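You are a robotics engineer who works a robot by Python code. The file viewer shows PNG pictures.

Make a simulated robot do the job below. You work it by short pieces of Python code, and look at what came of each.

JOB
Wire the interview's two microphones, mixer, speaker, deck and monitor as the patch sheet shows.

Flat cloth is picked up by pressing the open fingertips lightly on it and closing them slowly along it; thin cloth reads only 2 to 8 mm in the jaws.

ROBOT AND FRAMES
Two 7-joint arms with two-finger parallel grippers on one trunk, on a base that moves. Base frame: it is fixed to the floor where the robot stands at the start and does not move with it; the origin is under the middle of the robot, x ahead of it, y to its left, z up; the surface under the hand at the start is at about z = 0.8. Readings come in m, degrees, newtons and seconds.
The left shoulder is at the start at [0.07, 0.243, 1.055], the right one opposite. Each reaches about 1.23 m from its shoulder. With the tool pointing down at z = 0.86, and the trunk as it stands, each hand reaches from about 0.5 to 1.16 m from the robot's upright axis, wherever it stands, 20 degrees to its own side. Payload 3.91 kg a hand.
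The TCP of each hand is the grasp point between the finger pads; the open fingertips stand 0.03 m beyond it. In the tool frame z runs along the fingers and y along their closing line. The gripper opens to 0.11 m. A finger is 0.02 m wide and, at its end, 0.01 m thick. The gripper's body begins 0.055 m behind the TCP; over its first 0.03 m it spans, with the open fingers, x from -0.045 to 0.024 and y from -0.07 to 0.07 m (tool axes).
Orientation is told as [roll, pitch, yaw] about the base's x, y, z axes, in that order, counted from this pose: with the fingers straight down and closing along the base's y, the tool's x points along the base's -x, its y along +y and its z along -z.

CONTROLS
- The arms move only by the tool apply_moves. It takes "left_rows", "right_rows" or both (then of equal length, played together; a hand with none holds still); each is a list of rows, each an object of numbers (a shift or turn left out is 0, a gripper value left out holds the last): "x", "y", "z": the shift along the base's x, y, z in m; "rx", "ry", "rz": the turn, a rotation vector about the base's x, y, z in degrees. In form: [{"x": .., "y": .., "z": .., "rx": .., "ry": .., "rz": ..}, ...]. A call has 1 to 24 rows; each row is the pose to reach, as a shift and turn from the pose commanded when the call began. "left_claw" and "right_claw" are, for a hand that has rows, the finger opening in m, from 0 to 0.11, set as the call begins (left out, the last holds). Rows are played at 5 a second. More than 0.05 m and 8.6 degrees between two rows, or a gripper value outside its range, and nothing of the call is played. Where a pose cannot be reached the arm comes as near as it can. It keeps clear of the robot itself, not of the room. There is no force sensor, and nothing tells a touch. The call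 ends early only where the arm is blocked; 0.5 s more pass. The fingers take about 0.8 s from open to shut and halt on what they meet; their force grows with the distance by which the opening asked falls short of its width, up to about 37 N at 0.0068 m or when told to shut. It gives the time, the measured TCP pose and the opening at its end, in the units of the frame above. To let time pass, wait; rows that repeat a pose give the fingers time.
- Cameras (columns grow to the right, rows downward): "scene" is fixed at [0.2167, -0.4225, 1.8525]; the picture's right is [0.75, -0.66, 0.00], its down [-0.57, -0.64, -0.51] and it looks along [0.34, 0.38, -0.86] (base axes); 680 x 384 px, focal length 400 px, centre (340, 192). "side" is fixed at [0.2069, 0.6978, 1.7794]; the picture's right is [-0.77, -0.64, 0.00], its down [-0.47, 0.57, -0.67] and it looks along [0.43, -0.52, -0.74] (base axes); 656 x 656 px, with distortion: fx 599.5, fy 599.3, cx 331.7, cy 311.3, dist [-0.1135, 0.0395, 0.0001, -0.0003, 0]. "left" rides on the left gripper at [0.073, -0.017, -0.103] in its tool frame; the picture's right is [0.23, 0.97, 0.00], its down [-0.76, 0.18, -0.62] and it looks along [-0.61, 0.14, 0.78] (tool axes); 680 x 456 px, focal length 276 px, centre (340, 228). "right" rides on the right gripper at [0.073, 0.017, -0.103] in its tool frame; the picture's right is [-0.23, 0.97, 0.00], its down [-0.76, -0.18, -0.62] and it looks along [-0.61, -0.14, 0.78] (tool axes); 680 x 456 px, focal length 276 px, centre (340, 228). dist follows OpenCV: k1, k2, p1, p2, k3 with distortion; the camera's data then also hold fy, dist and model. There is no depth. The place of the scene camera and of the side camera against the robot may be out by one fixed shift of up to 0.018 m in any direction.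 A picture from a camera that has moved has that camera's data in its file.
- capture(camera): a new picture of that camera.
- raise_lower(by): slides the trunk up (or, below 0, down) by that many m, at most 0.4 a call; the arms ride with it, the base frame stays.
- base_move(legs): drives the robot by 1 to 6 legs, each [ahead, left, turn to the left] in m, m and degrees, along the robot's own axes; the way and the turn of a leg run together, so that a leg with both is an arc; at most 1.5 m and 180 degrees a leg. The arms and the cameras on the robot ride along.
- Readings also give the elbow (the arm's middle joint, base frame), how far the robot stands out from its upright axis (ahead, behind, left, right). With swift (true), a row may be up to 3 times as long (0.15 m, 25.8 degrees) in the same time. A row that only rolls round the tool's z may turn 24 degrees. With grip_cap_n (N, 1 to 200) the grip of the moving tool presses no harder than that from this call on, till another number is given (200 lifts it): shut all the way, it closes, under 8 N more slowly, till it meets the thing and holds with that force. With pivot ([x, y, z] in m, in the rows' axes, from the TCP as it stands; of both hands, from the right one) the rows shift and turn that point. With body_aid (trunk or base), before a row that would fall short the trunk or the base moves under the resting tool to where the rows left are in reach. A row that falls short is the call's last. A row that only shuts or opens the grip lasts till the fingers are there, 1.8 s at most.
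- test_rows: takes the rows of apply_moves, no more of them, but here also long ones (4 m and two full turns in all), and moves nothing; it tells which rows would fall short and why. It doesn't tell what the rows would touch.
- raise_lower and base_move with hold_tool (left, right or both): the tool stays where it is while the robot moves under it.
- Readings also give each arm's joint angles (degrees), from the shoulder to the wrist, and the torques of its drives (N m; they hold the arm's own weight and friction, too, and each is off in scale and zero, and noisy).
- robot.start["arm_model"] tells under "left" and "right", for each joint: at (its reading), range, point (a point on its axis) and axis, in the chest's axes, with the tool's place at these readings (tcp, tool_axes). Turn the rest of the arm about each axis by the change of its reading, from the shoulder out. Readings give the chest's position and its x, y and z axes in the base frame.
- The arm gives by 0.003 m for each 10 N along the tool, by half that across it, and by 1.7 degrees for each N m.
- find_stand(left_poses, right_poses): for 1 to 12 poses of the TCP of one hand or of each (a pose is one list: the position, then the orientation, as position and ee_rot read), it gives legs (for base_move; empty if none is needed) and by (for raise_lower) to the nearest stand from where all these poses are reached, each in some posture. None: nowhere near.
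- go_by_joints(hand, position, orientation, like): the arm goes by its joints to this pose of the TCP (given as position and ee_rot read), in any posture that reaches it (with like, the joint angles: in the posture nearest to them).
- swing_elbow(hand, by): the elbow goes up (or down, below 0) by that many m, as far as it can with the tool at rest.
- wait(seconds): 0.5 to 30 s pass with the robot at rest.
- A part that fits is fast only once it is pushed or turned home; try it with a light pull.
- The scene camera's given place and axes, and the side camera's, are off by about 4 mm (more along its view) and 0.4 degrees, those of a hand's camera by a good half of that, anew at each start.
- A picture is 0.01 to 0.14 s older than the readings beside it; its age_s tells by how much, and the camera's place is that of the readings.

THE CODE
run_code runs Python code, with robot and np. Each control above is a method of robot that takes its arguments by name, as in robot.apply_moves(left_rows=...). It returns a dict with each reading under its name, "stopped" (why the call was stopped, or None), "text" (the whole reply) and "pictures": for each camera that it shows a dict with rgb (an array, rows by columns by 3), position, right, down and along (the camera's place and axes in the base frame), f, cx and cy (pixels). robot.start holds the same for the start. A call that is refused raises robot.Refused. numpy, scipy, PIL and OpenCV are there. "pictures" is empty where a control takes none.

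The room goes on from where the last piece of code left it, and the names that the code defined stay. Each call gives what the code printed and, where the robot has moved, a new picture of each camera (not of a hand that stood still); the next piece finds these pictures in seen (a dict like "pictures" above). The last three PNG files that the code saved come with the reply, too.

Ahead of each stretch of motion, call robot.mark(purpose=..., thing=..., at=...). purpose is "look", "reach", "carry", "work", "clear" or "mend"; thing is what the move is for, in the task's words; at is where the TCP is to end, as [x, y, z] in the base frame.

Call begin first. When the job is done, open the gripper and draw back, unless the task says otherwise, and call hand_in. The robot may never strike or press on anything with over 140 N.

Request:
begin()

```text
The code runs in /workdir/runs/start0.
t: 0.0
left_position: [0.6411, 0.339, 1.1518]
left_ee_rot: [0.0, 0.0, -0.1]
left_gripper_width: 0.1099
left_joint angles: [100.7, 60.4, -68.8, 112.9, 107.7, -115.3, 57.5]
left_joint torques: [36.46, -5.2, 16.77, -2.21, -0.31, -0.36, -0.38]
left_elbow: [0.3596, 0.695, 1.1223]
right_position: [0.6672, -0.1331, 1.0845]
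right_ee_rot: [-0.2, 0.0, 0.0]
right_gripper_width: 0.1099
right_joint angles: [89.7, 39.8, -63.2, 113.0, -79.6, 114.3, -104.7]
right_joint torques: [56.41, -1.19, 9.83, -4.02, -0.41, 0.5, 0.48]
right_elbow: [0.5056, -0.5648, 1.069]
trunk travel left (down, up): [-0.5, 0.44]
robot x, y, heading: [0.0009, -0.0012, -0.1]
stands out: [0.722, 0.27, 0.789, 0.655]
chest position: [0.01, 0.0016, 1.0555]
chest axes: [[1.0, 0.0, -0.0091], [0.0, 1.0, -0.0014], [0.0091, 0.0014, 1.0]]
at 0 s; pictures: scene, right, left, side
```

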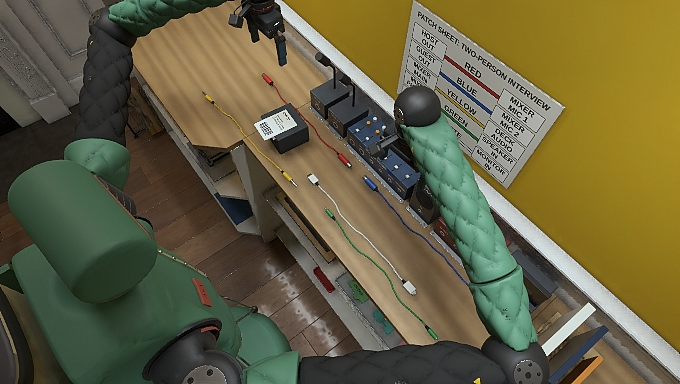

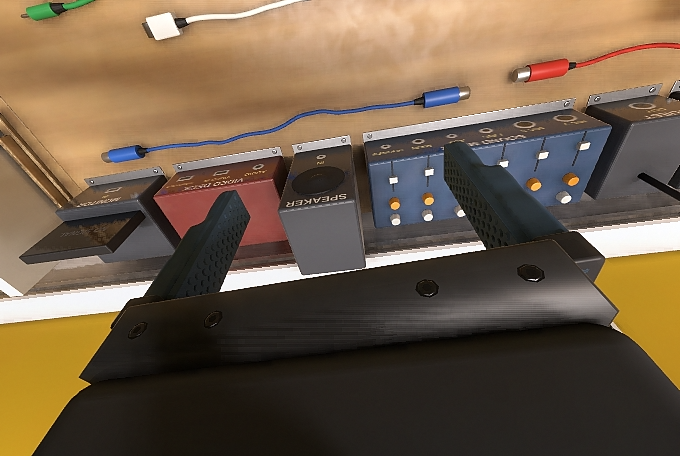

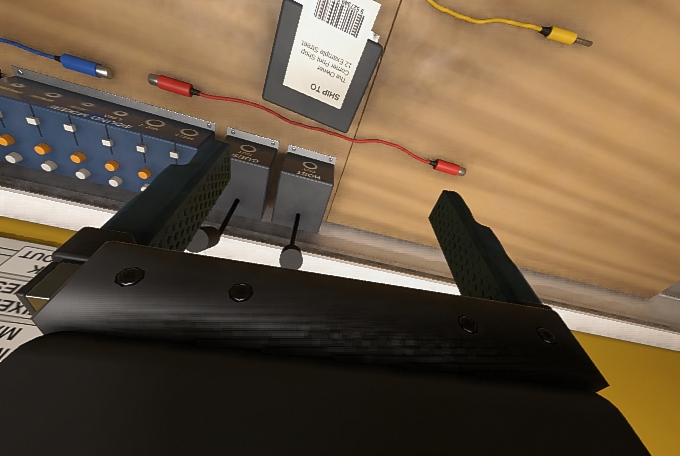

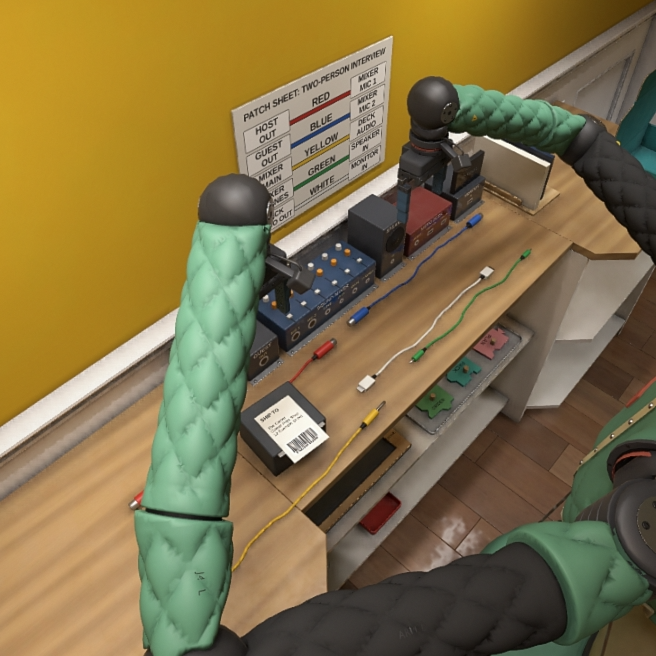

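```python
from PIL import Image
import cv2, os, json
print(os.getcwd())
S=robot.start
print(S.keys())
for k,p in S['pictures'].items():
    print(k,{a:(b if a!='rgb' else b.shape) for a,b in p.items()})
print(S['arm_model'])
def crop(p,box,s,name,rot=0):
    im=Image.fromarray(p['rgb']).crop(box)
    im=im.resize((im.width*s,im.height*s),Image.BICUBIC)
    if rot: im=im.rotate(rot,expand=True)
    im.save(name)
P=S['pictures']
crop(P['side'],(220,20,420,240),5,'a.png')
crop(P['scene'],(380,0,580,200),5,'b.png')
crop(P['right'],(0,0,680,300),2,'c.png',180)
```

```text
/workdir/runs/start0
dict_keys(['stopped', 'text', 't', 'left_position', 'left_ee_rot', 'left_gripper_width', 'left_joint angles', 'left_joint torques', 'left_elbow', 'right_position', 'right_ee_rot', 'right_gripper_width', 'right_joint angles', 'right_joint torques', 'right_elbow', 'trunk travel left (down, up)', 'robot x, y, heading', 'stands out', 'chest position', 'chest axes', 'pictures', 'arm_model'])
scene {'position': array([ 0.2167, -0.4225,  1.8525]), 'right': array([ 0.7485, -0.6631,  0.    ]), 'down': array([-0.5702, -0.6436, -0.5105]), 'along': array([ 0.3385,  0.3821, -0.8599]), 'f': 400.3, 'cx': 340.0, 'cy': 192.0, 'age_s': 0.035, 'rgb': (384, 680, 3)}
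right {'position': array([ 0.5941, -0.118 ,  1.1889]), 'right': array([ 2.268e-01,  9.739e-01, -2.000e-04]), 'down': array([ 0.7611, -0.1771,  0.6239]), 'along': array([ 0.6077, -0.1417, -0.7814]), 'f': 276.4, 'cx': 340.0, 'cy': 228.0, 'age_s': 0.055, 'rgb': (456, 680, 3)}
left {'position': array([0.5682, 0.3226, 1.2552]), 'right': array([-2.275e-01,  9.738e-01, -4.000e-04]), 'down': array([0.7622, 0.1783, 0.6224]), 'along': array([ 0.6061,  0.1413, -0.7827]), 'f': 276.4, 'cx': 340.0, 'cy': 228.0, 'age_s': 0.049, 'rgb': (456, 680, 3)}
side {'position': array([0.2069, 0.6978, 1.7794]), 'right': array([-0.7702, -0.6378,  0.    ]), 'down': array([-0.4714,  0.5692, -0.6737]), 'along': array([ 0.4297, -0.5189, -0.739 ]), 'f': 599.5, 'cx': 331.7, 'cy': 311.3, 'fy': 599.3, 'dist': array([-1.135e-01,  3.950e-02,  1.000e-04, -3.000e-04,  0.000e+00]), 'model': 'radial', 'age_s': 0.053, 'rgb': (656, 656, 3)}
{'left': {'at': [100.73, 60.37, -68.79, 112.91, 107.75, -115.3, 57.5], 'range': [[-66.0, 170.0], [-23.0, 147.0], [-147.0, 147.0], [2.0, 144.0], [-164.0, 164.0], [-115.0, 115.0], [-172.0, 172.0]], 'point': [[0.0604, 0.1544, 0.0015], [0.0604, 0.2411, 0.0016], [0.139, 0.3821, 0.0175], [0.3495, 0.694, 0.0734], [0.4529, 0.5951, 0.1535], [0.6153, 0.3359, 0.3008], [0.6163, 0.336, 0.2458]], 'axis': [[0.0, -1.0, -0.0014], [-0.195, -0.0013, 0.9808], [-0.4848, -0.8691, -0.0976], [0.4903, -0.1777, -0.8532], [-0.4784, 0.7634, -0.4339], [-0.8433, -0.5372, -0.0154], [-0.017, -0.002, 0.9999]], 'slides': [False, False, False, False, False, False, False], 'tcp': [0.6186, 0.3363, 0.1108], 'tool_axes': [[-0.9999, 0.0001, -0.017], [0.0, 1.0, 0.002], [0.017, 0.002, -0.9999]]}, 'right': {'at': [89.71, 39.83, -63.23, 113.03, -79.64, 114.3, -104.67], 'range': [[-66.0, 170.0], [-23.0, 147.0], [-147.0, 147.0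], [2.0, 144.0], [-164.0, 164.0], [-115.0, 115.0], [-172.0, 172.0]], 'point': [[0.0604, -0.1573, 0.0011], [0.0604, -0.2439, 0.001], [0.185, -0.3479, 0.0013], [0.4968, -0.5649, 0.019], [0.5672, -0.4361, 0.0922], [0.6433, -0.1371, 0.2337], [0.6442, -0.137, 0.1787]], 'axis': [[0.0, -1.0, -0.0014], [0.004, 0.0014, -1.0], [0.7679, -0.6406, 0.0022], [-0.2922, -0.3471, 0.8912], [0.2242, 0.881, 0.4167], [-0.9671, 0.2538, -0.0164], [0.0173, 0.0014, -0.9998]], 'slides': [False, False, False, False, False, False, False], 'tcp': [0.6465, -0.1368, 0.0437], 'tool_axes': [[-0.9999, 0.0006, -0.0173], [0.0006, 1.0, 0.0014], [0.0173, 0.0014, -0.9998]]}}
at 0 s; pictures: a.png, b.png, c.png
```

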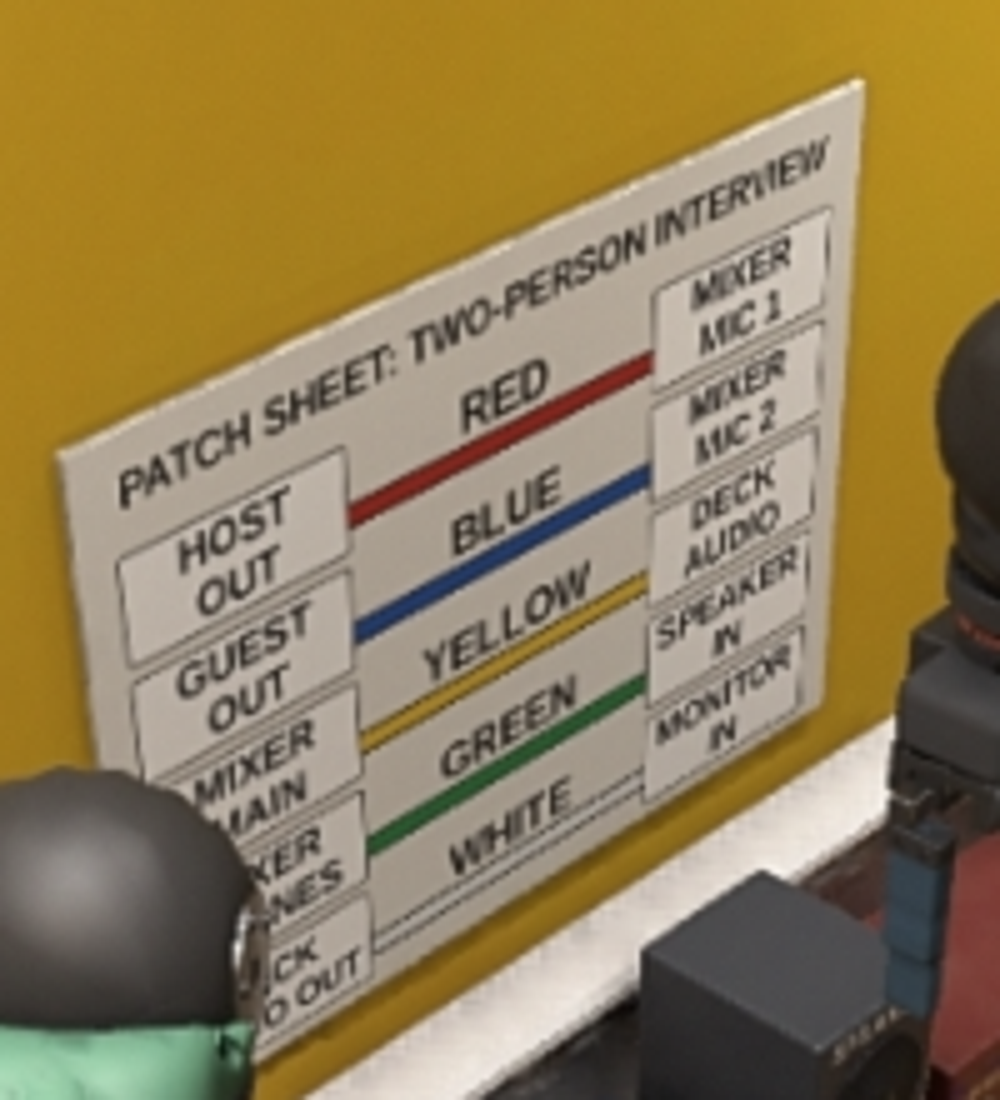

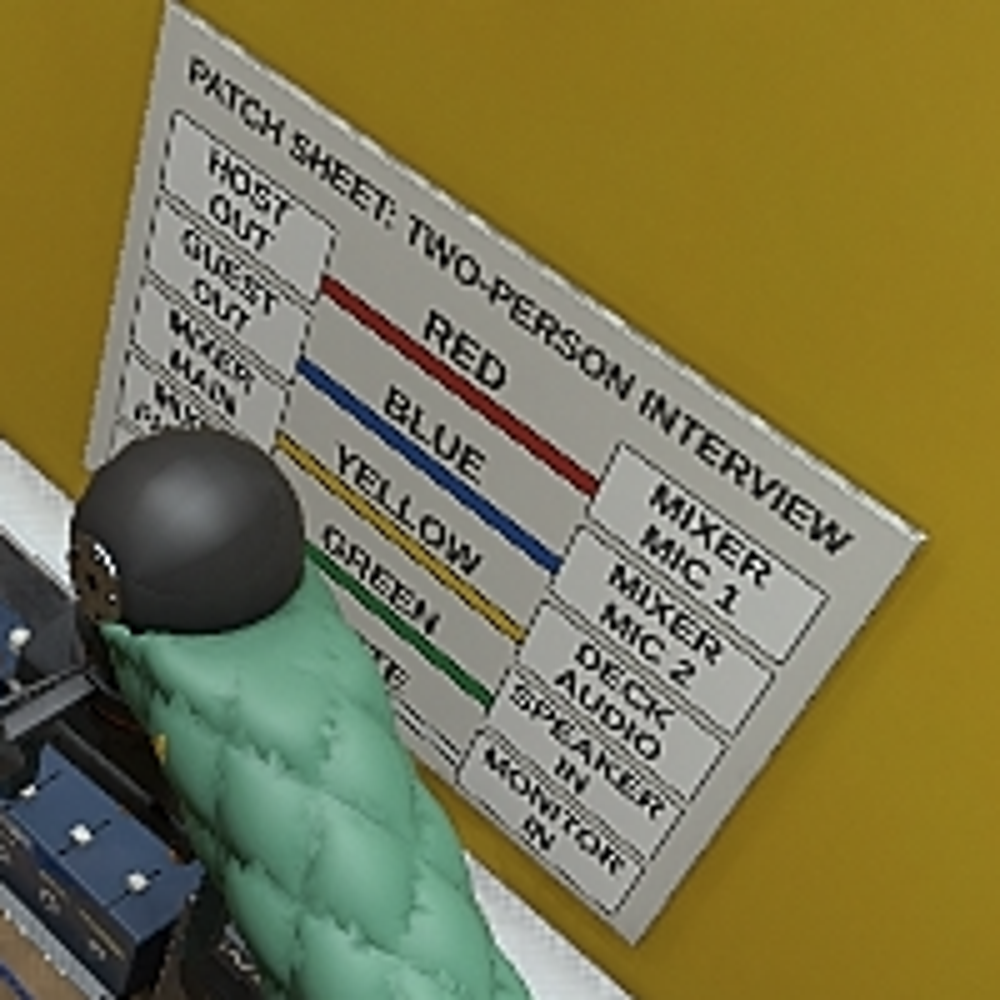

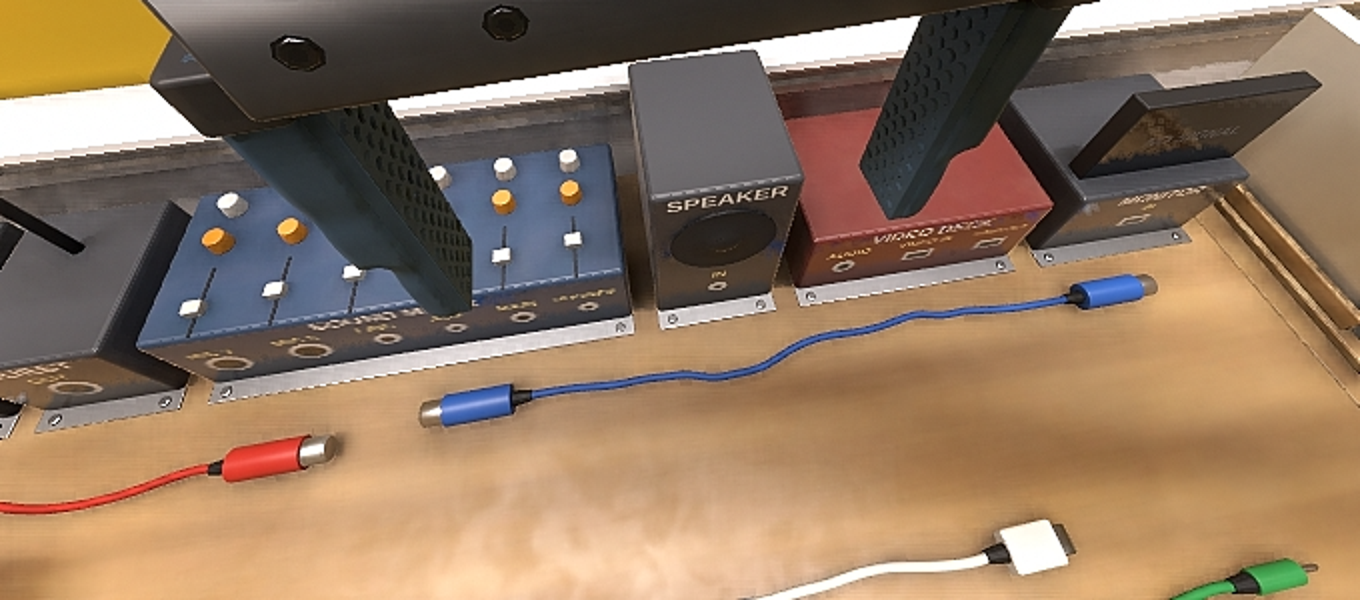

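```python
from PIL import ImageDraw
def ray(p,u,v):
    if 'dist' in p:
        K=np.array([[p['f'],0,p['cx']],[0,p['fy'],p['cy']],[0,0,1]])
        x,y=cv2.undistortPoints(np.array([[[u,v]]],float),K,np.array(p['dist']))[0,0]
    else:
        x=(u-p['cx'])/p['f']; y=(v-p['cy'])/p['f']
    d=np.array(p['along'])+x*np.array(p['right'])+y*np.array(p['down'])
    return np.array(p['position']),d/np.linalg.norm(d)
def proj(p,X):
    X=np.asarray(X,float)
    d=X-np.array(p['position'])
    z=d@np.array(p['along']); x=d@np.array(p['right'])/z; y=d@np.array(p['down'])/z
    if 'dist' in p:
        k1,k2,p1,p2,k3=p['dist']; r2=x*x+y*y; c=1+k1*r2+k2*r2*r2+k3*r2**3
        x,y=x*c+2*p1*x*y+p2*(r2+2*x*x), y*c+p1*(r2+2*y*y)+2*p2*x*y
        return np.stack([p['cx']+p['f']*x,p['cy']+p['fy']*y],-1)
    return np.stack([p['cx']+p['f']*x,p['cy']+p['f']*y],-1)
def onz(p,u,v,z):
    o,d=ray(p,u,v); return o+d*(z-o[2])/d[2]
def onplane(p,u,v,q,n):
    o,d=ray(p,u,v); n=np.array(n); return o+d*((np.array(q)-o)@n)/(d@n)
def tri(*obs):
    A=np.zeros((3,3)); b=np.zeros(3)
    for p,u,v in obs:
        o,d=ray(p,u,v); M=np.eye(3)-np.outer(d,d); A+=M; b+=M@o
    X=np.linalg.solve(A,b)
    return X,[np.round(proj(p,X)-np.array([u,v]),1) for p,u,v in obs]
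def zoom(p,box,s,name,grid=10,marks=None):
    # pixel coordinate convention: continuous coords, pixel i covers [i,i+1)
    im=Image.fromarray(p['rgb']).crop(box)
    im=im.resize((im.width*s,im.height*s),Image.BICUBIC)
    d=ImageDraw.Draw(im)
    if grid:
        for u in range((box[0]//grid+1)*grid,box[2],grid):
            x=(u-box[0])*s; d.line([x,0,x,6],fill=(0,255,255)); d.text((x+2,6),str(u),fill=(0,255,255))
        for v in range((box[1]//grid+1)*grid,box[3],grid):
            y=(v-box[1])*s; d.line([0,y,6,y],fill=(0,255,255)); d.text((8,y-5),str(v),fill=(0,255,255))
    if marks is not None:
        for m in marks:
            x=(m[0]-box[0])*s; y=(m[1]-box[1])*s
            d.line([x-4,y,x+4,y],fill=(0,255,0)); d.line([x,y-4,x,y+4],fill=(0,255,0))
    im.save(name); return im
np.set_printoptions(precision=4,suppress=True,linewidth=160)
zoom(P['side'],(240,240,420,400),6,'a.png')
zoom(P['side'],(370,150,550,310),6,'b.png')
zoom(P['scene'],(250,60,450,240),5,'c.png')
```

```text
at 0 s; pictures: a.png, b.png, c.png
```

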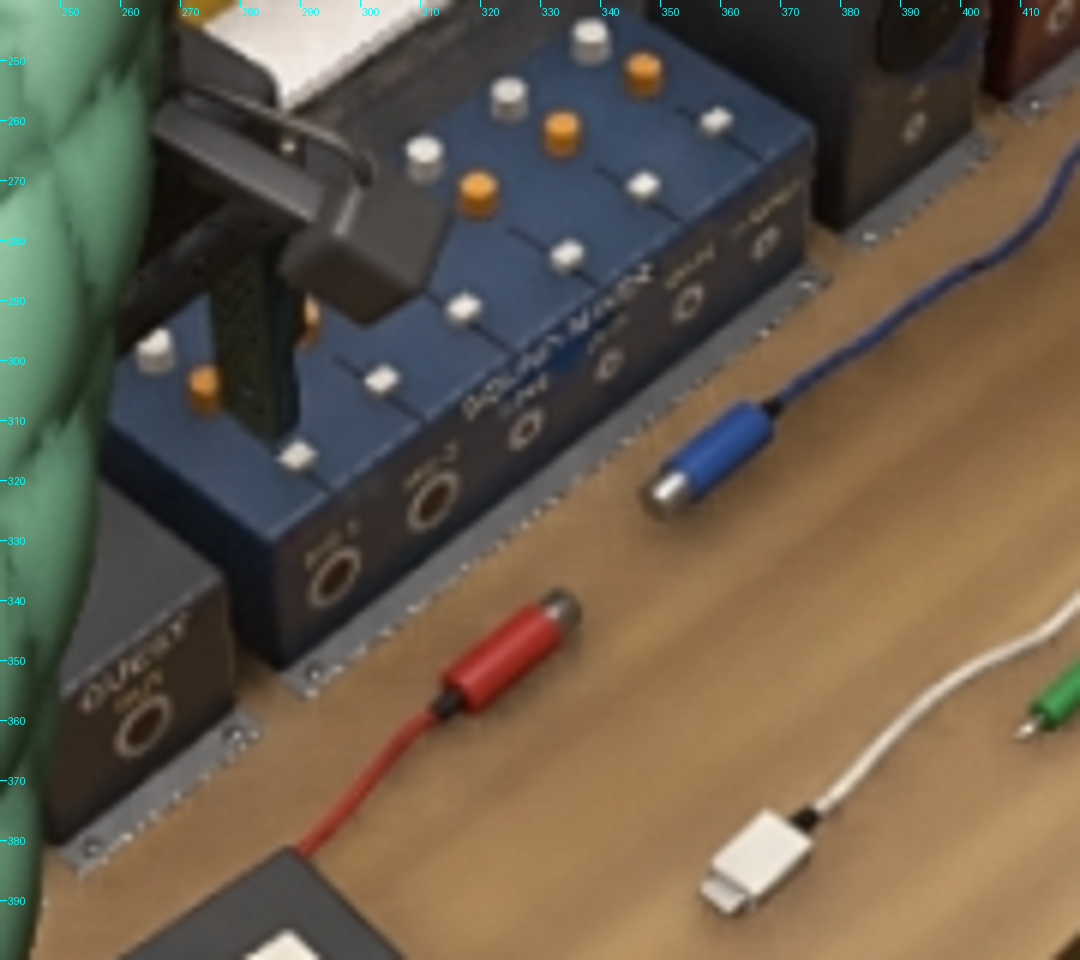

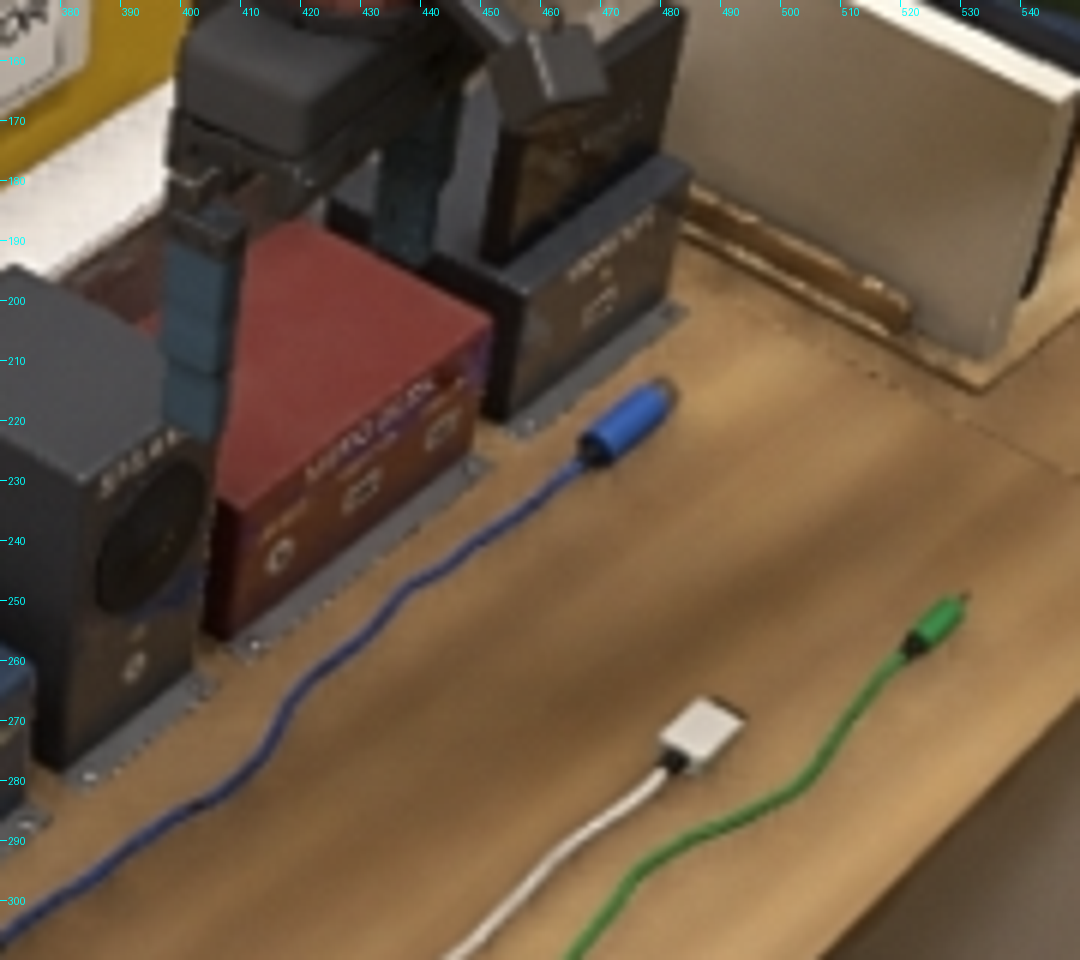

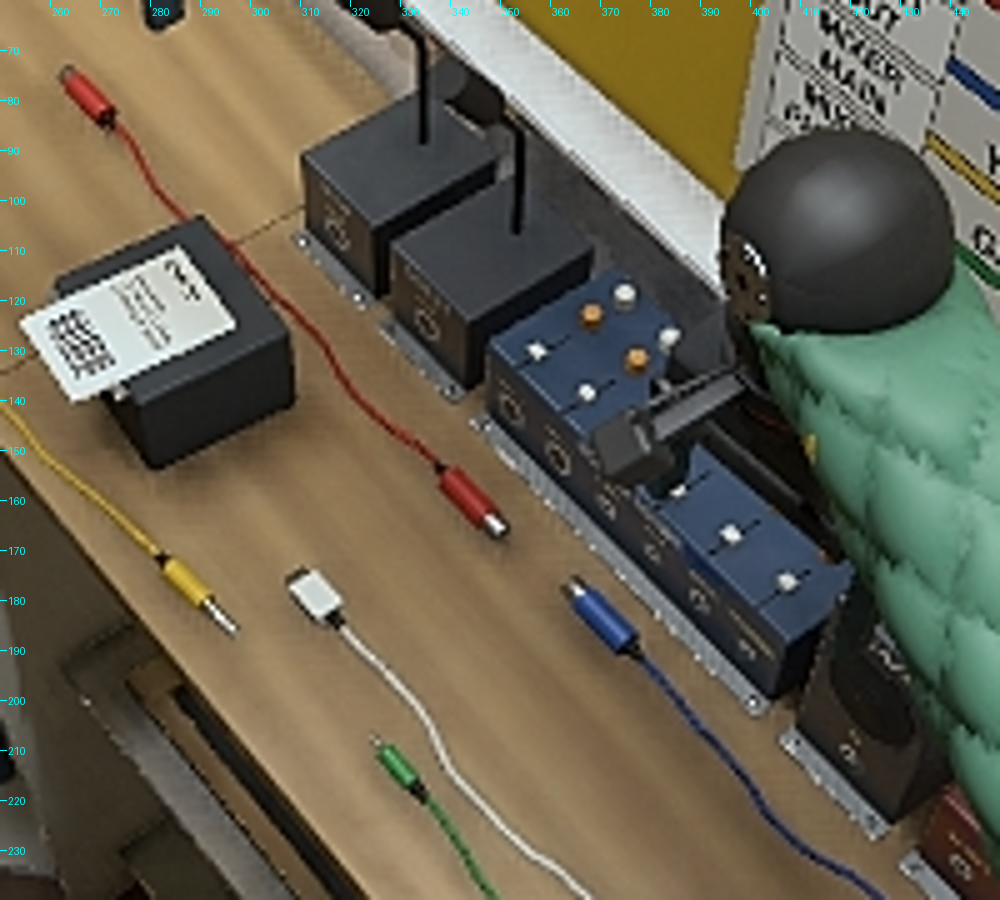

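```python
zoom(P['right'],(350,40,680,200),4,'a.png')
zoom(P['right'],(0,0,360,240),4,'b.png')
zoom(P['left'],(0,40,350,200),4,'c.png')
```

```text
at 0 s; pictures: a.png, b.png, c.png
```

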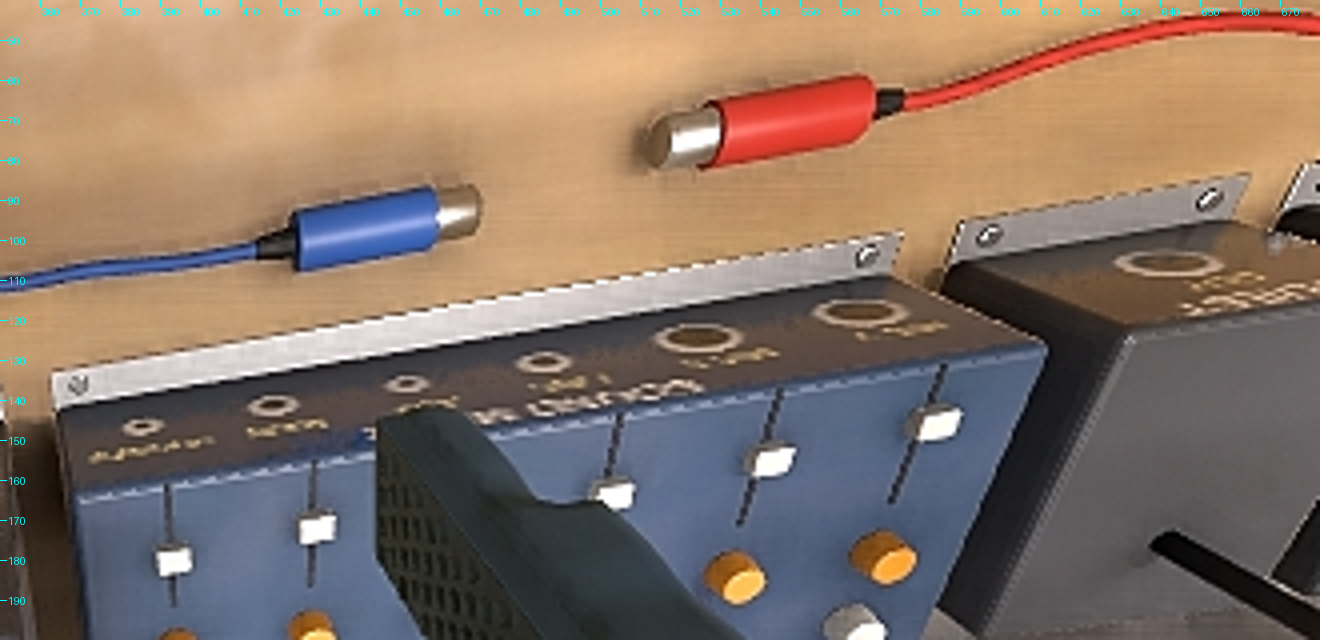

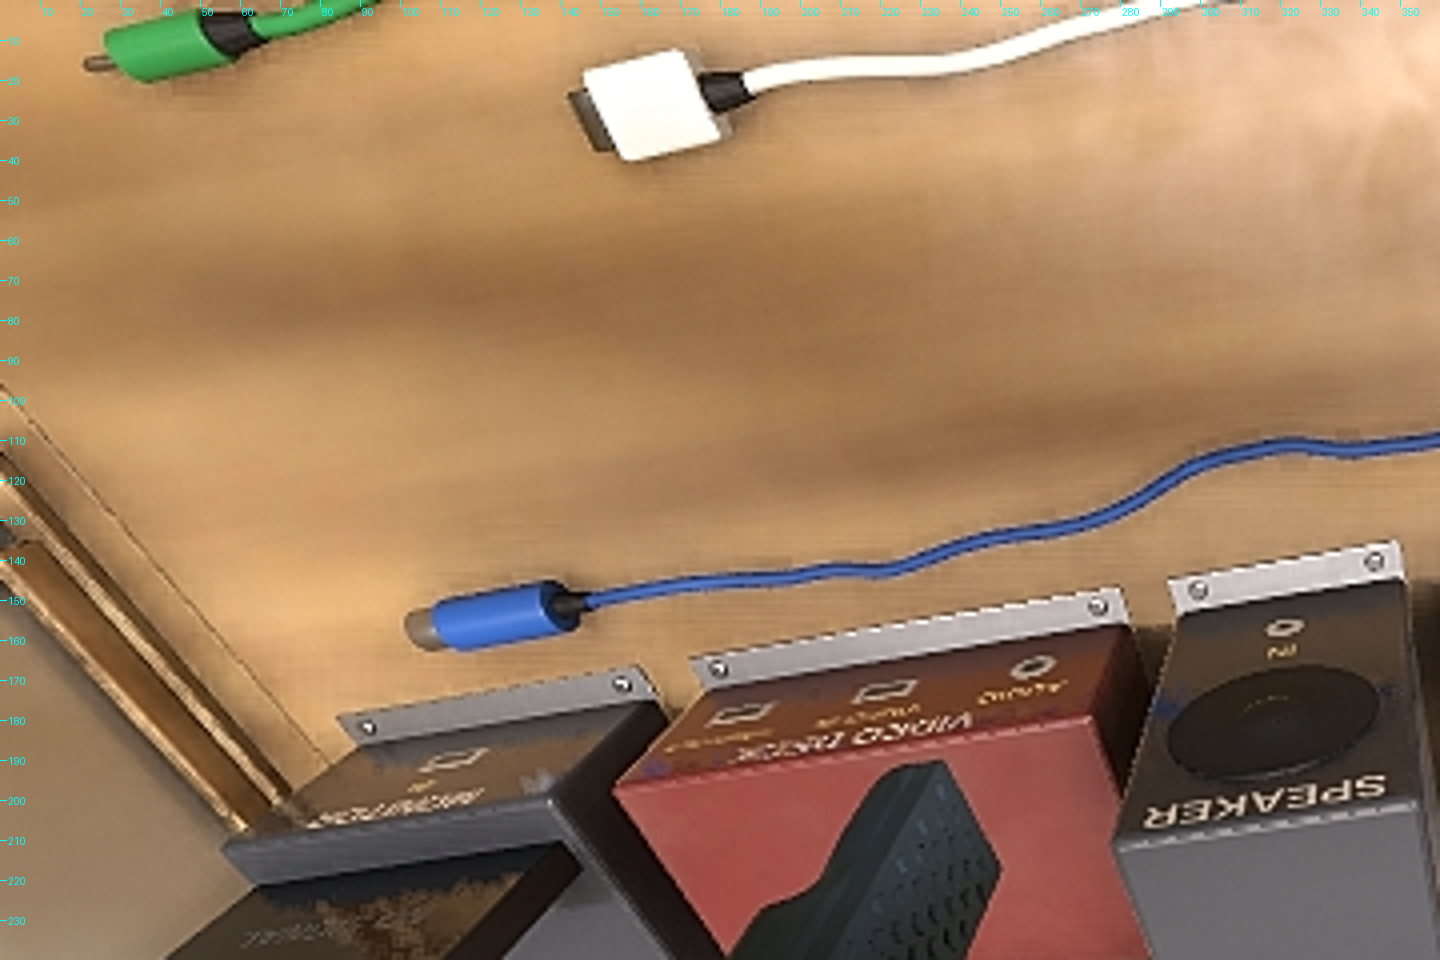

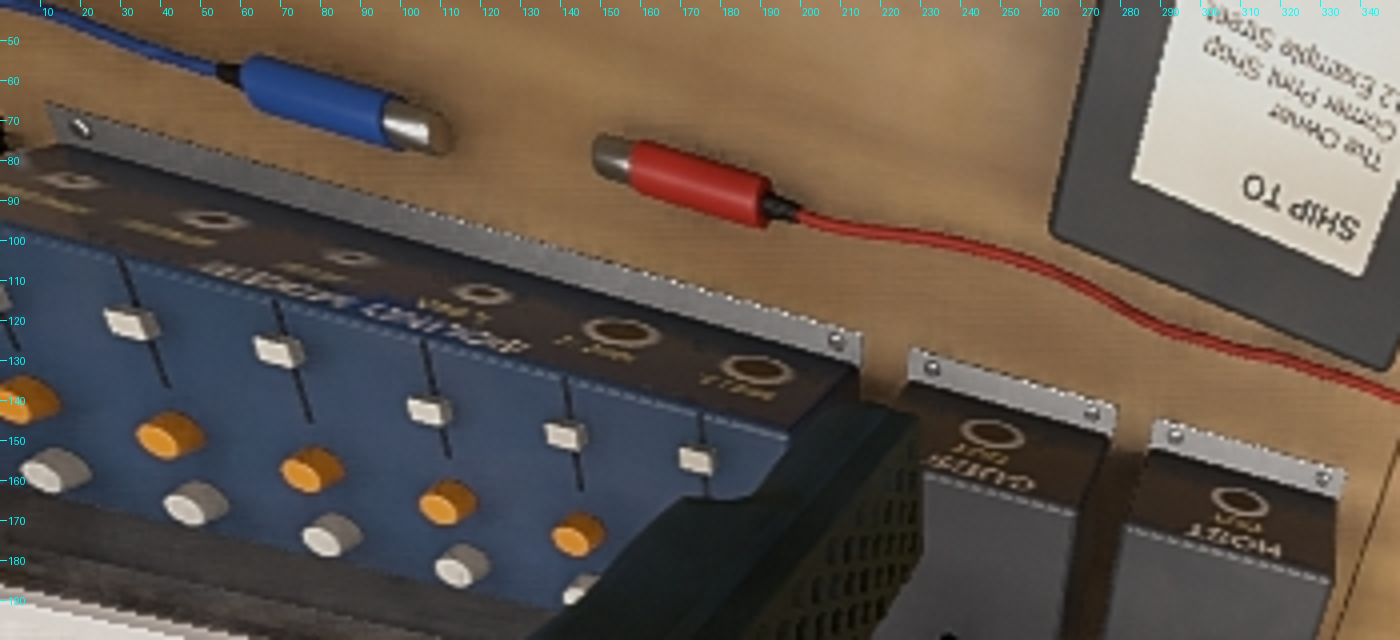

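```python
R_,L_,SD,SC=P['right'],P['left'],P['side'],P['scene']
obs={
'host':dict(L=(309.7,165.5),C=(317.2,106.6)),
'guest':dict(R=(642,106),L=(248,148.5),S=(263.7,360.8),C=(335.4,124.8)),
'mic1':dict(R=(565,118.2),L=(188.7,132.5),S=(295.7,336.3),C=(352.2,141.6)),
'mic2':dict(R=(524.5,124.5),L=(155,123.2),S=(312,323.5),C=(361.6,151.4)),
'line':dict(R=(486,130.7),L=(120.5,113.2),S=(327.5,311.7)),
'aux':dict(R=(452,136),L=(87.2,104.2),S=(341.5,300.8)),
'main':dict(R=(418,141.5),L=(53.2,94.7),S=(354.5,290.5),C=(390,179.6)),
'phones':dict(R=(385.7,146.7),L=(18,85.2),S=(367.5,280.5),C=(399.6,189.6)),
'speaker':dict(R=(321,156.7),S=(392.3,261.2),C=(419.6,210.6)),
'audio':dict(R=(258,166.7),S=(416.5,242.5),C=(442.2,233.2)),
'vin':dict(R=(221.5,172.7),S=(430.2,231.8)),
'vout':dict(R=(185.5,178.7),S=(443.5,221.5)),
'monitor':dict(R=(113.2,190),S=(469.7,200.8)),
'screw1':dict(R=(369.5,136.3),L=(20.3,71.8),S=(374.4,287.5),C=(400.4,201.4)),
'screw2':dict(R=(567,104.2),L=(209,125.5),S=(292.5,352.2),C=(346.4,144.8)),
'screw3':dict(R=(597.3,99),L=(233,132),S=(279,362.5),C=(341,138.6)),
'screw4':dict(R=(652.3,89.8),L=(273,143.3),S=(255.5,381.3)),
}
cams=dict(R=R_,L=L_,S=SD,C=SC)
for k,o in obs.items():
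    X,r=tri(*[(cams[c],*uv) for c,uv in o.items()])
    s=f"{k:8s} all {X} {np.array(r).tolist()}"
    if 'R' in o and 'L' in o:
        X2,r2=tri(*[(cams[c],*o[c]) for c in 'RL']); s+=f"  RL {X2} {np.array(r2).tolist()}"
    print(s)
zoom(P['left'],(340,0,680,200),4,'a.png')
zoom(P['scene'],(180,60,320,200),7,'b.png')
zoom(P['scene'],(300,190,480,350),6,'c.png')
```

```text
host     all [0.7711 0.3199 0.8511] [[-0.3, 1.2], [-0.4, 0.5]]
guest    all [0.7714 0.2232 0.8367] [[5.8, 2.1], [1.6, 1.5], [1.3, 0.4], [0.6, 1.9]]  RL [0.7704 0.2198 0.8325] [[-0.0, 0.9], [0.1, -0.7]]
mic1     all [0.7652 0.1353 0.8378] [[5.5, 1.9], [1.8, 1.3], [1.2, -0.1], [0.6, 2.0]]  RL [0.7644 0.1313 0.8337] [[0.0, 1.0], [0.1, -0.8]]
mic2     all [0.7619 0.0877 0.8378] [[5.4, 1.8], [1.6, 1.2], [1.3, -0.0], [0.7, 1.8]]  RL [0.7613 0.0835 0.8335] [[0.0, 1.0], [0.0, -0.8]]
line     all [0.7602 0.0378 0.8323] [[0.5, 1.7], [1.6, 1.0], [1.8, 0.3]]  RL [0.758  0.0366 0.8334] [[0.0, 0.6], [-0.0, -0.5]]
aux      all [ 0.7569 -0.0052  0.8335] [[0.6, 1.7], [1.5, 0.9], [1.6, 0.3]]  RL [ 0.7549 -0.0061  0.8343] [[0.1, 0.6], [-0.0, -0.6]]
main     all [ 0.7529 -0.0444  0.8388] [[4.8, 1.5], [0.9, 1.6], [1.3, -0.2], [0.3, 1.9]]  RL [ 0.7525 -0.0493  0.8335] [[0.1, 0.5], [-0.0, -0.4]]
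phones   all [ 0.7499 -0.087   0.839 ] [[4.2, 1.3], [0.3, 1.2], [1.1, -0.2], [0.3, 1.5]]  RL [ 0.7499 -0.0917  0.8336] [[0.1, 0.5], [-0.1, -0.5]]
speaker  all [ 0.7433 -0.1733  0.8405] [[4.1, 1.2], [1.3, -0.4], [0.5, 1.0]]
audio    all [ 0.7366 -0.2618  0.8424] [[3.2, 1.1], [1.1, -0.5], [0.1, 0.7]]
vin      all [ 0.7372 -0.3233  0.8328] [[1.1, 1.4], [0.9, 0.3]]
vout     all [ 0.7333 -0.3776  0.8339] [[1.2, 1.1], [0.8, 0.2]]
monitor  all [ 0.7183 -0.4737  0.8511] [[1.2, 0.3], [0.5, -0.2]]
screw1   all [ 0.742  -0.1056  0.8073] [[3.2, 0.3], [0.7, 0.5], [1.3, -0.1], [0.8, 0.7]]  RL [ 0.7425 -0.1098  0.8035] [[0.0, 0.3], [-0.1, -0.3]]
screw2   all [0.7595 0.1542 0.8081] [[5.8, 0.9], [1.4, 0.9], [1.0, -0.0], [0.9, 1.8]]  RL [0.7597 0.1504 0.8031] [[-0.0, 0.7], [0.0, -0.5]]
screw3   all [0.7638 0.1901 0.8049] [[3.0, 2.2], [1.1, 1.4], [1.2, 0.2], [0.0, 1.4]]  RL [0.7621 0.1877 0.8023] [[-0.0, 0.7], [0.1, -0.5]]
screw4   all [0.7682 0.254  0.8017] [[-0.0, 2.2], [0.6, 0.5], [1.5, 0.8]]  RL [0.7663 0.2531 0.8018] [[-0.1, 0.9], [0.1, -0.6]]
at 0 s; pictures: a.png, b.png, c.png
```

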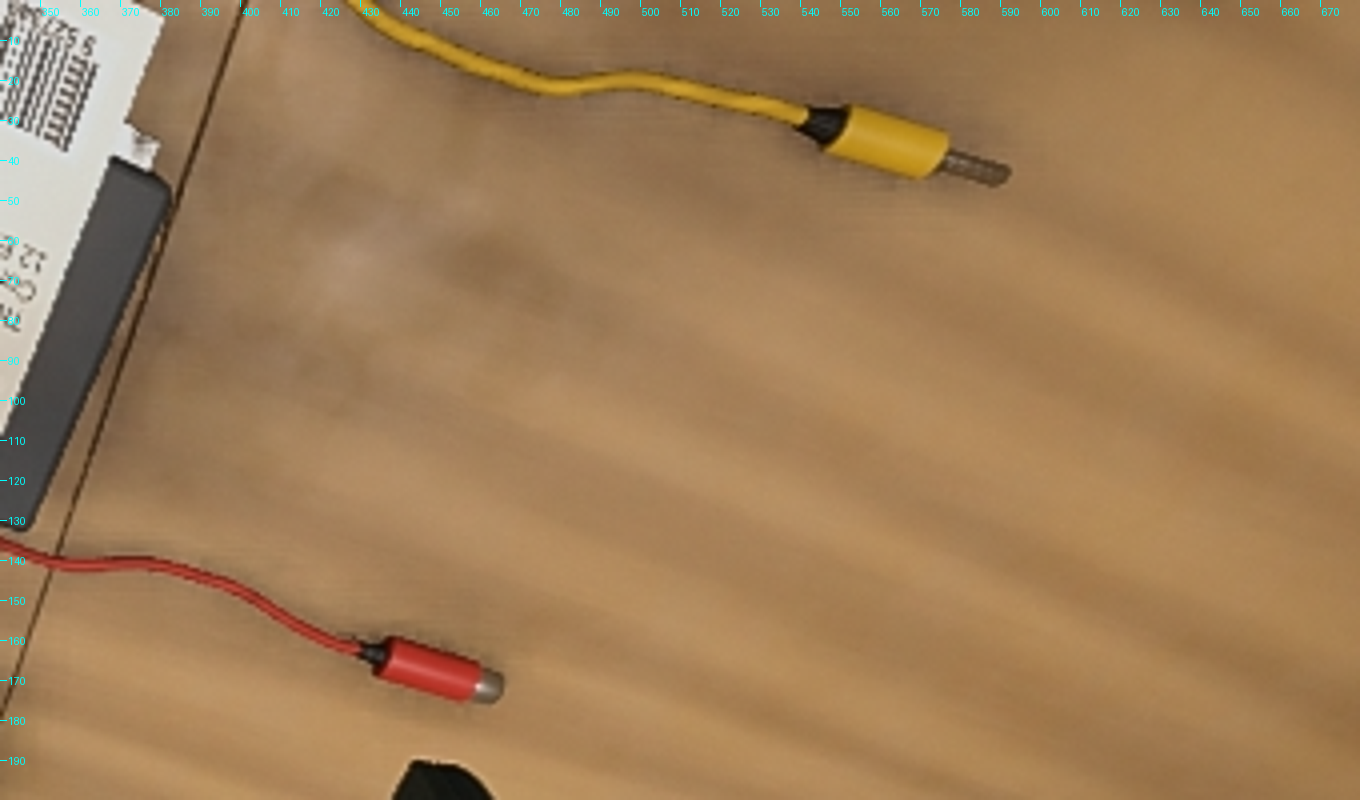

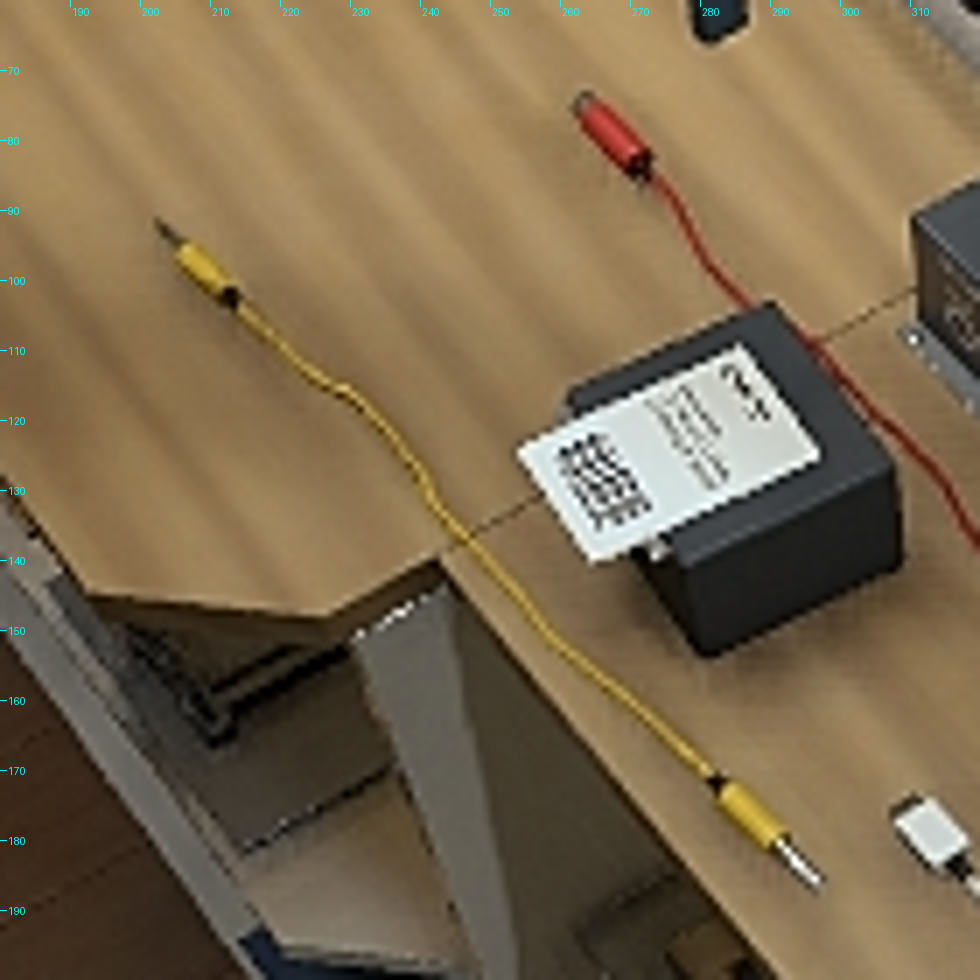

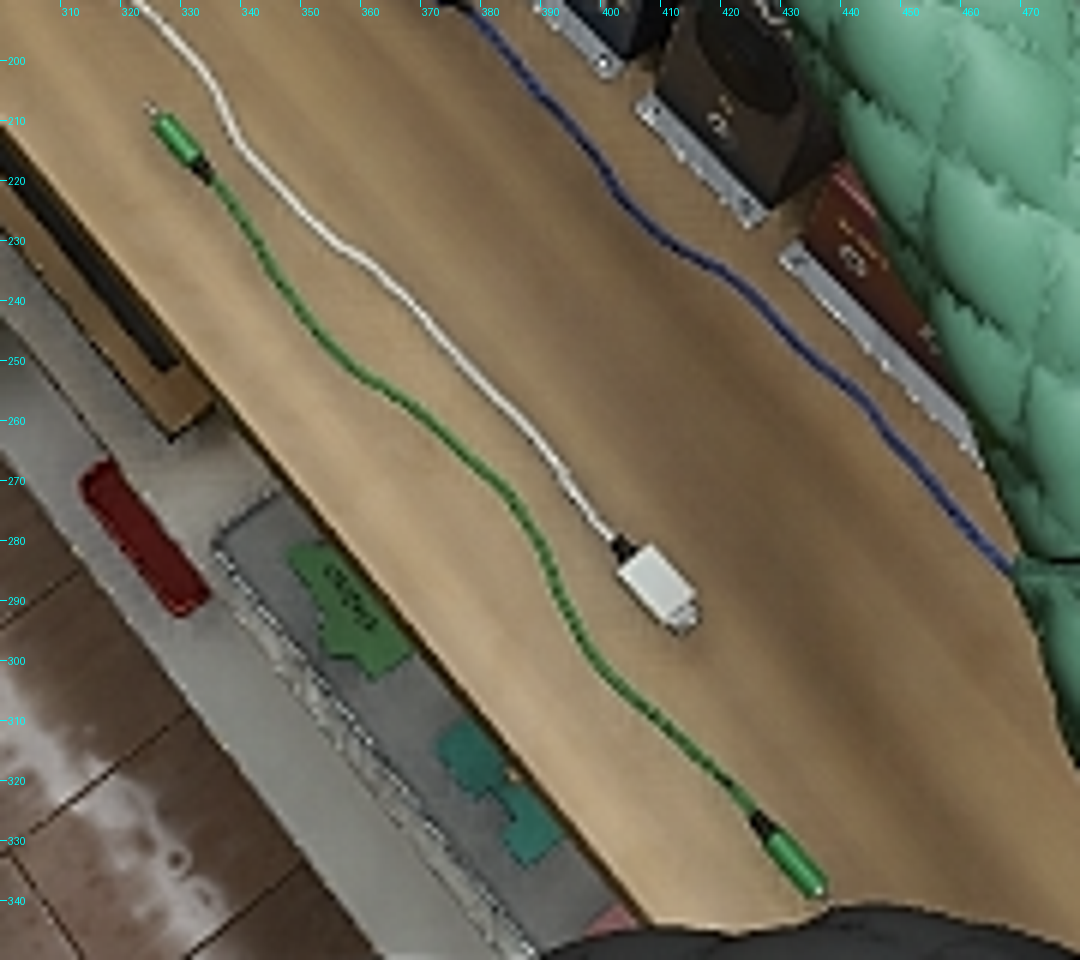

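```python
from scipy.optimize import least_squares
from scipy.spatial.transform import Rotation as Rot
obs.update({
'screw5':dict(R=(343.7,140.3),S=(385,279.4),C=(408,208.5)),
'screw6':dict(R=(299.7,147.5),C=(425,225.6)),
'screw7':dict(R=(274.5,151.8),S=(412.4,257.5),C=(432.2,233.2)),
'screw8':dict(R=(179.5,167),S=(448.5,227.8)),
'screw9':dict(R=(156,171.2),S=(458,221)),
'screw10':dict(R=(92.3,181.6),S=(481.3,202)),
'screwH1':dict(L=(293.7,149),C=(322,119.4)),
'screwH2':dict(L=(330.7,159.3),C=(310.4,108.3)),
})
def adj(p,d):
    q=dict(p); Rm=Rot.from_rotvec(d[3:6]).as_matrix()
    q['position']=np.array(p['position'])+d[:3]
    for a in('right','down','along'): q[a]=Rm@np.array(p[a])
    return q
names=list(obs); X0=np.array([tri(*[(cams[c],*uv) for c,uv in obs[k].items()])[0] for k in names])
sig={'R':(0.0015,0.0025),'L':(0.0015,0.0025),'S':(0.01,0.005),'C':(0.01,0.005)}
def res(x):
    r=[];cs={}
    for i,c in enumerate('RLSC'):
        d=x[6*i:6*i+6]; cs[c]=adj(cams[c],d); r+=list(d[:3]/sig[c][0])+list(d[3:]/sig[c][1])
    X=x[24:].reshape(-1,3)
    for k,Xk in zip(names,X):
        for c,uv in obs[k].items(): r+=list((proj(cs[c],Xk)-uv)/0.3)
    zs=[X[i,2] for i,k in enumerate(names) if k.startswith('screw')]
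    r+=list((np.array(zs)-np.mean(zs))/0.0003)
    return np.array(r)
sol=least_squares(res,np.r_[np.zeros(24),X0.ravel()])
D0={c:sol.x[6*i:6*i+6] for i,c in enumerate('RLSC')}
print(D0, np.sqrt(np.mean(sol.fun**2)))
PT={k:X for k,X in zip(names,sol.x[24:].reshape(-1,3))}
for k in names: print(k,PT[k])
C0={c:adj(cams[c],D0[c]) for c in 'RLSC'}
def topview(p,z,xr=(0.3,0.95),yr=(-0.65,0.75),s=1000):
    H=int((xr[1]-xr[0])*s);W=int((yr[1]-yr[0])*s)
    xs=xr[1]-(np.arange(H)+.5)/s; ys=yr[1]-(np.arange(W)+.5)/s
    XX,YY=np.meshgrid(xs,ys,indexing='ij')
    Q=np.stack([XX,YY,np.full_like(XX,z)],-1)
    uv=proj(p,Q).astype(np.float32)-0.5
    im=cv2.remap(p['rgb'],uv[...,0],uv[...,1],cv2.INTER_CUBIC)
    im=Image.fromarray(im); d=ImageDraw.Draw(im)
    for x in np.arange(np.ceil(xr[0]*10)/10,xr[1],0.1):
        d.line([0,(xr[1]-x)*s,W,(xr[1]-x)*s],fill=(0,200,200)); d.text((2,(xr[1]-x)*s),f"{x:.1f}",fill=(0,255,255))
    for y in np.arange(np.ceil(yr[0]*10)/10,yr[1],0.1):
        d.line([(yr[1]-y)*s,0,(yr[1]-y)*s,H],fill=(0,200,200)); d.text(((yr[1]-y)*s+2,2),f"{y:.1f}",fill=(0,255,255))
    return im
topview(C0['C'],0.807).save('a.png'); topview(C0['S'],0.807).save('b.png')
```

```text
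{'R': array([ 0.0003,  0.0004,  0.0011, -0.0001,  0.0004, -0.0025]), 'L': array([-0.    ,  0.    , -0.0011, -0.0004,  0.0008,  0.0004]), 'S': array([-0.0079, -0.0062,  0.0013,  0.0028, -0.0014,  0.0023]), 'C': array([-0.004 , -0.0104, -0.0019, -0.0022, -0.0012,  0.0033])} 0.7802392647158722
host [0.776  0.3199 0.8348]
guest [0.7707 0.22   0.8329]
mic1 [0.7646 0.1317 0.8336]
mic2 [0.7615 0.0839 0.8334]
line [0.7583 0.037  0.833 ]
aux [ 0.7552 -0.0058  0.8338]
main [ 0.7529 -0.0491  0.8331]
phones [ 0.7503 -0.0917  0.8329]
speaker [ 0.7442 -0.1797  0.8326]
audio [ 0.7382 -0.2699  0.8331]
vin [ 0.7348 -0.3244  0.8328]
vout [ 0.7322 -0.3811  0.8312]
monitor [ 0.7228 -0.4926  0.8355]
screw1 [ 0.7425 -0.11    0.8024]
screw2 [0.7598 0.1507 0.8028]
screw3 [0.7623 0.1877 0.8025]
screw4 [0.7663 0.2529 0.8025]
screw5 [ 0.7397 -0.1463  0.8026]
screw6 [ 0.736  -0.2124  0.8024]
screw7 [ 0.7331 -0.2487  0.8027]
screw8 [ 0.7236 -0.3997  0.8026]
screw9 [ 0.7211 -0.4391  0.8025]
screw10 [ 0.7142 -0.5487  0.8026]
screwH1 [0.7684 0.2883 0.8025]
screwH2 [0.7719 0.3535 0.8025]
at 0 s; pictures: a.png, b.png
```

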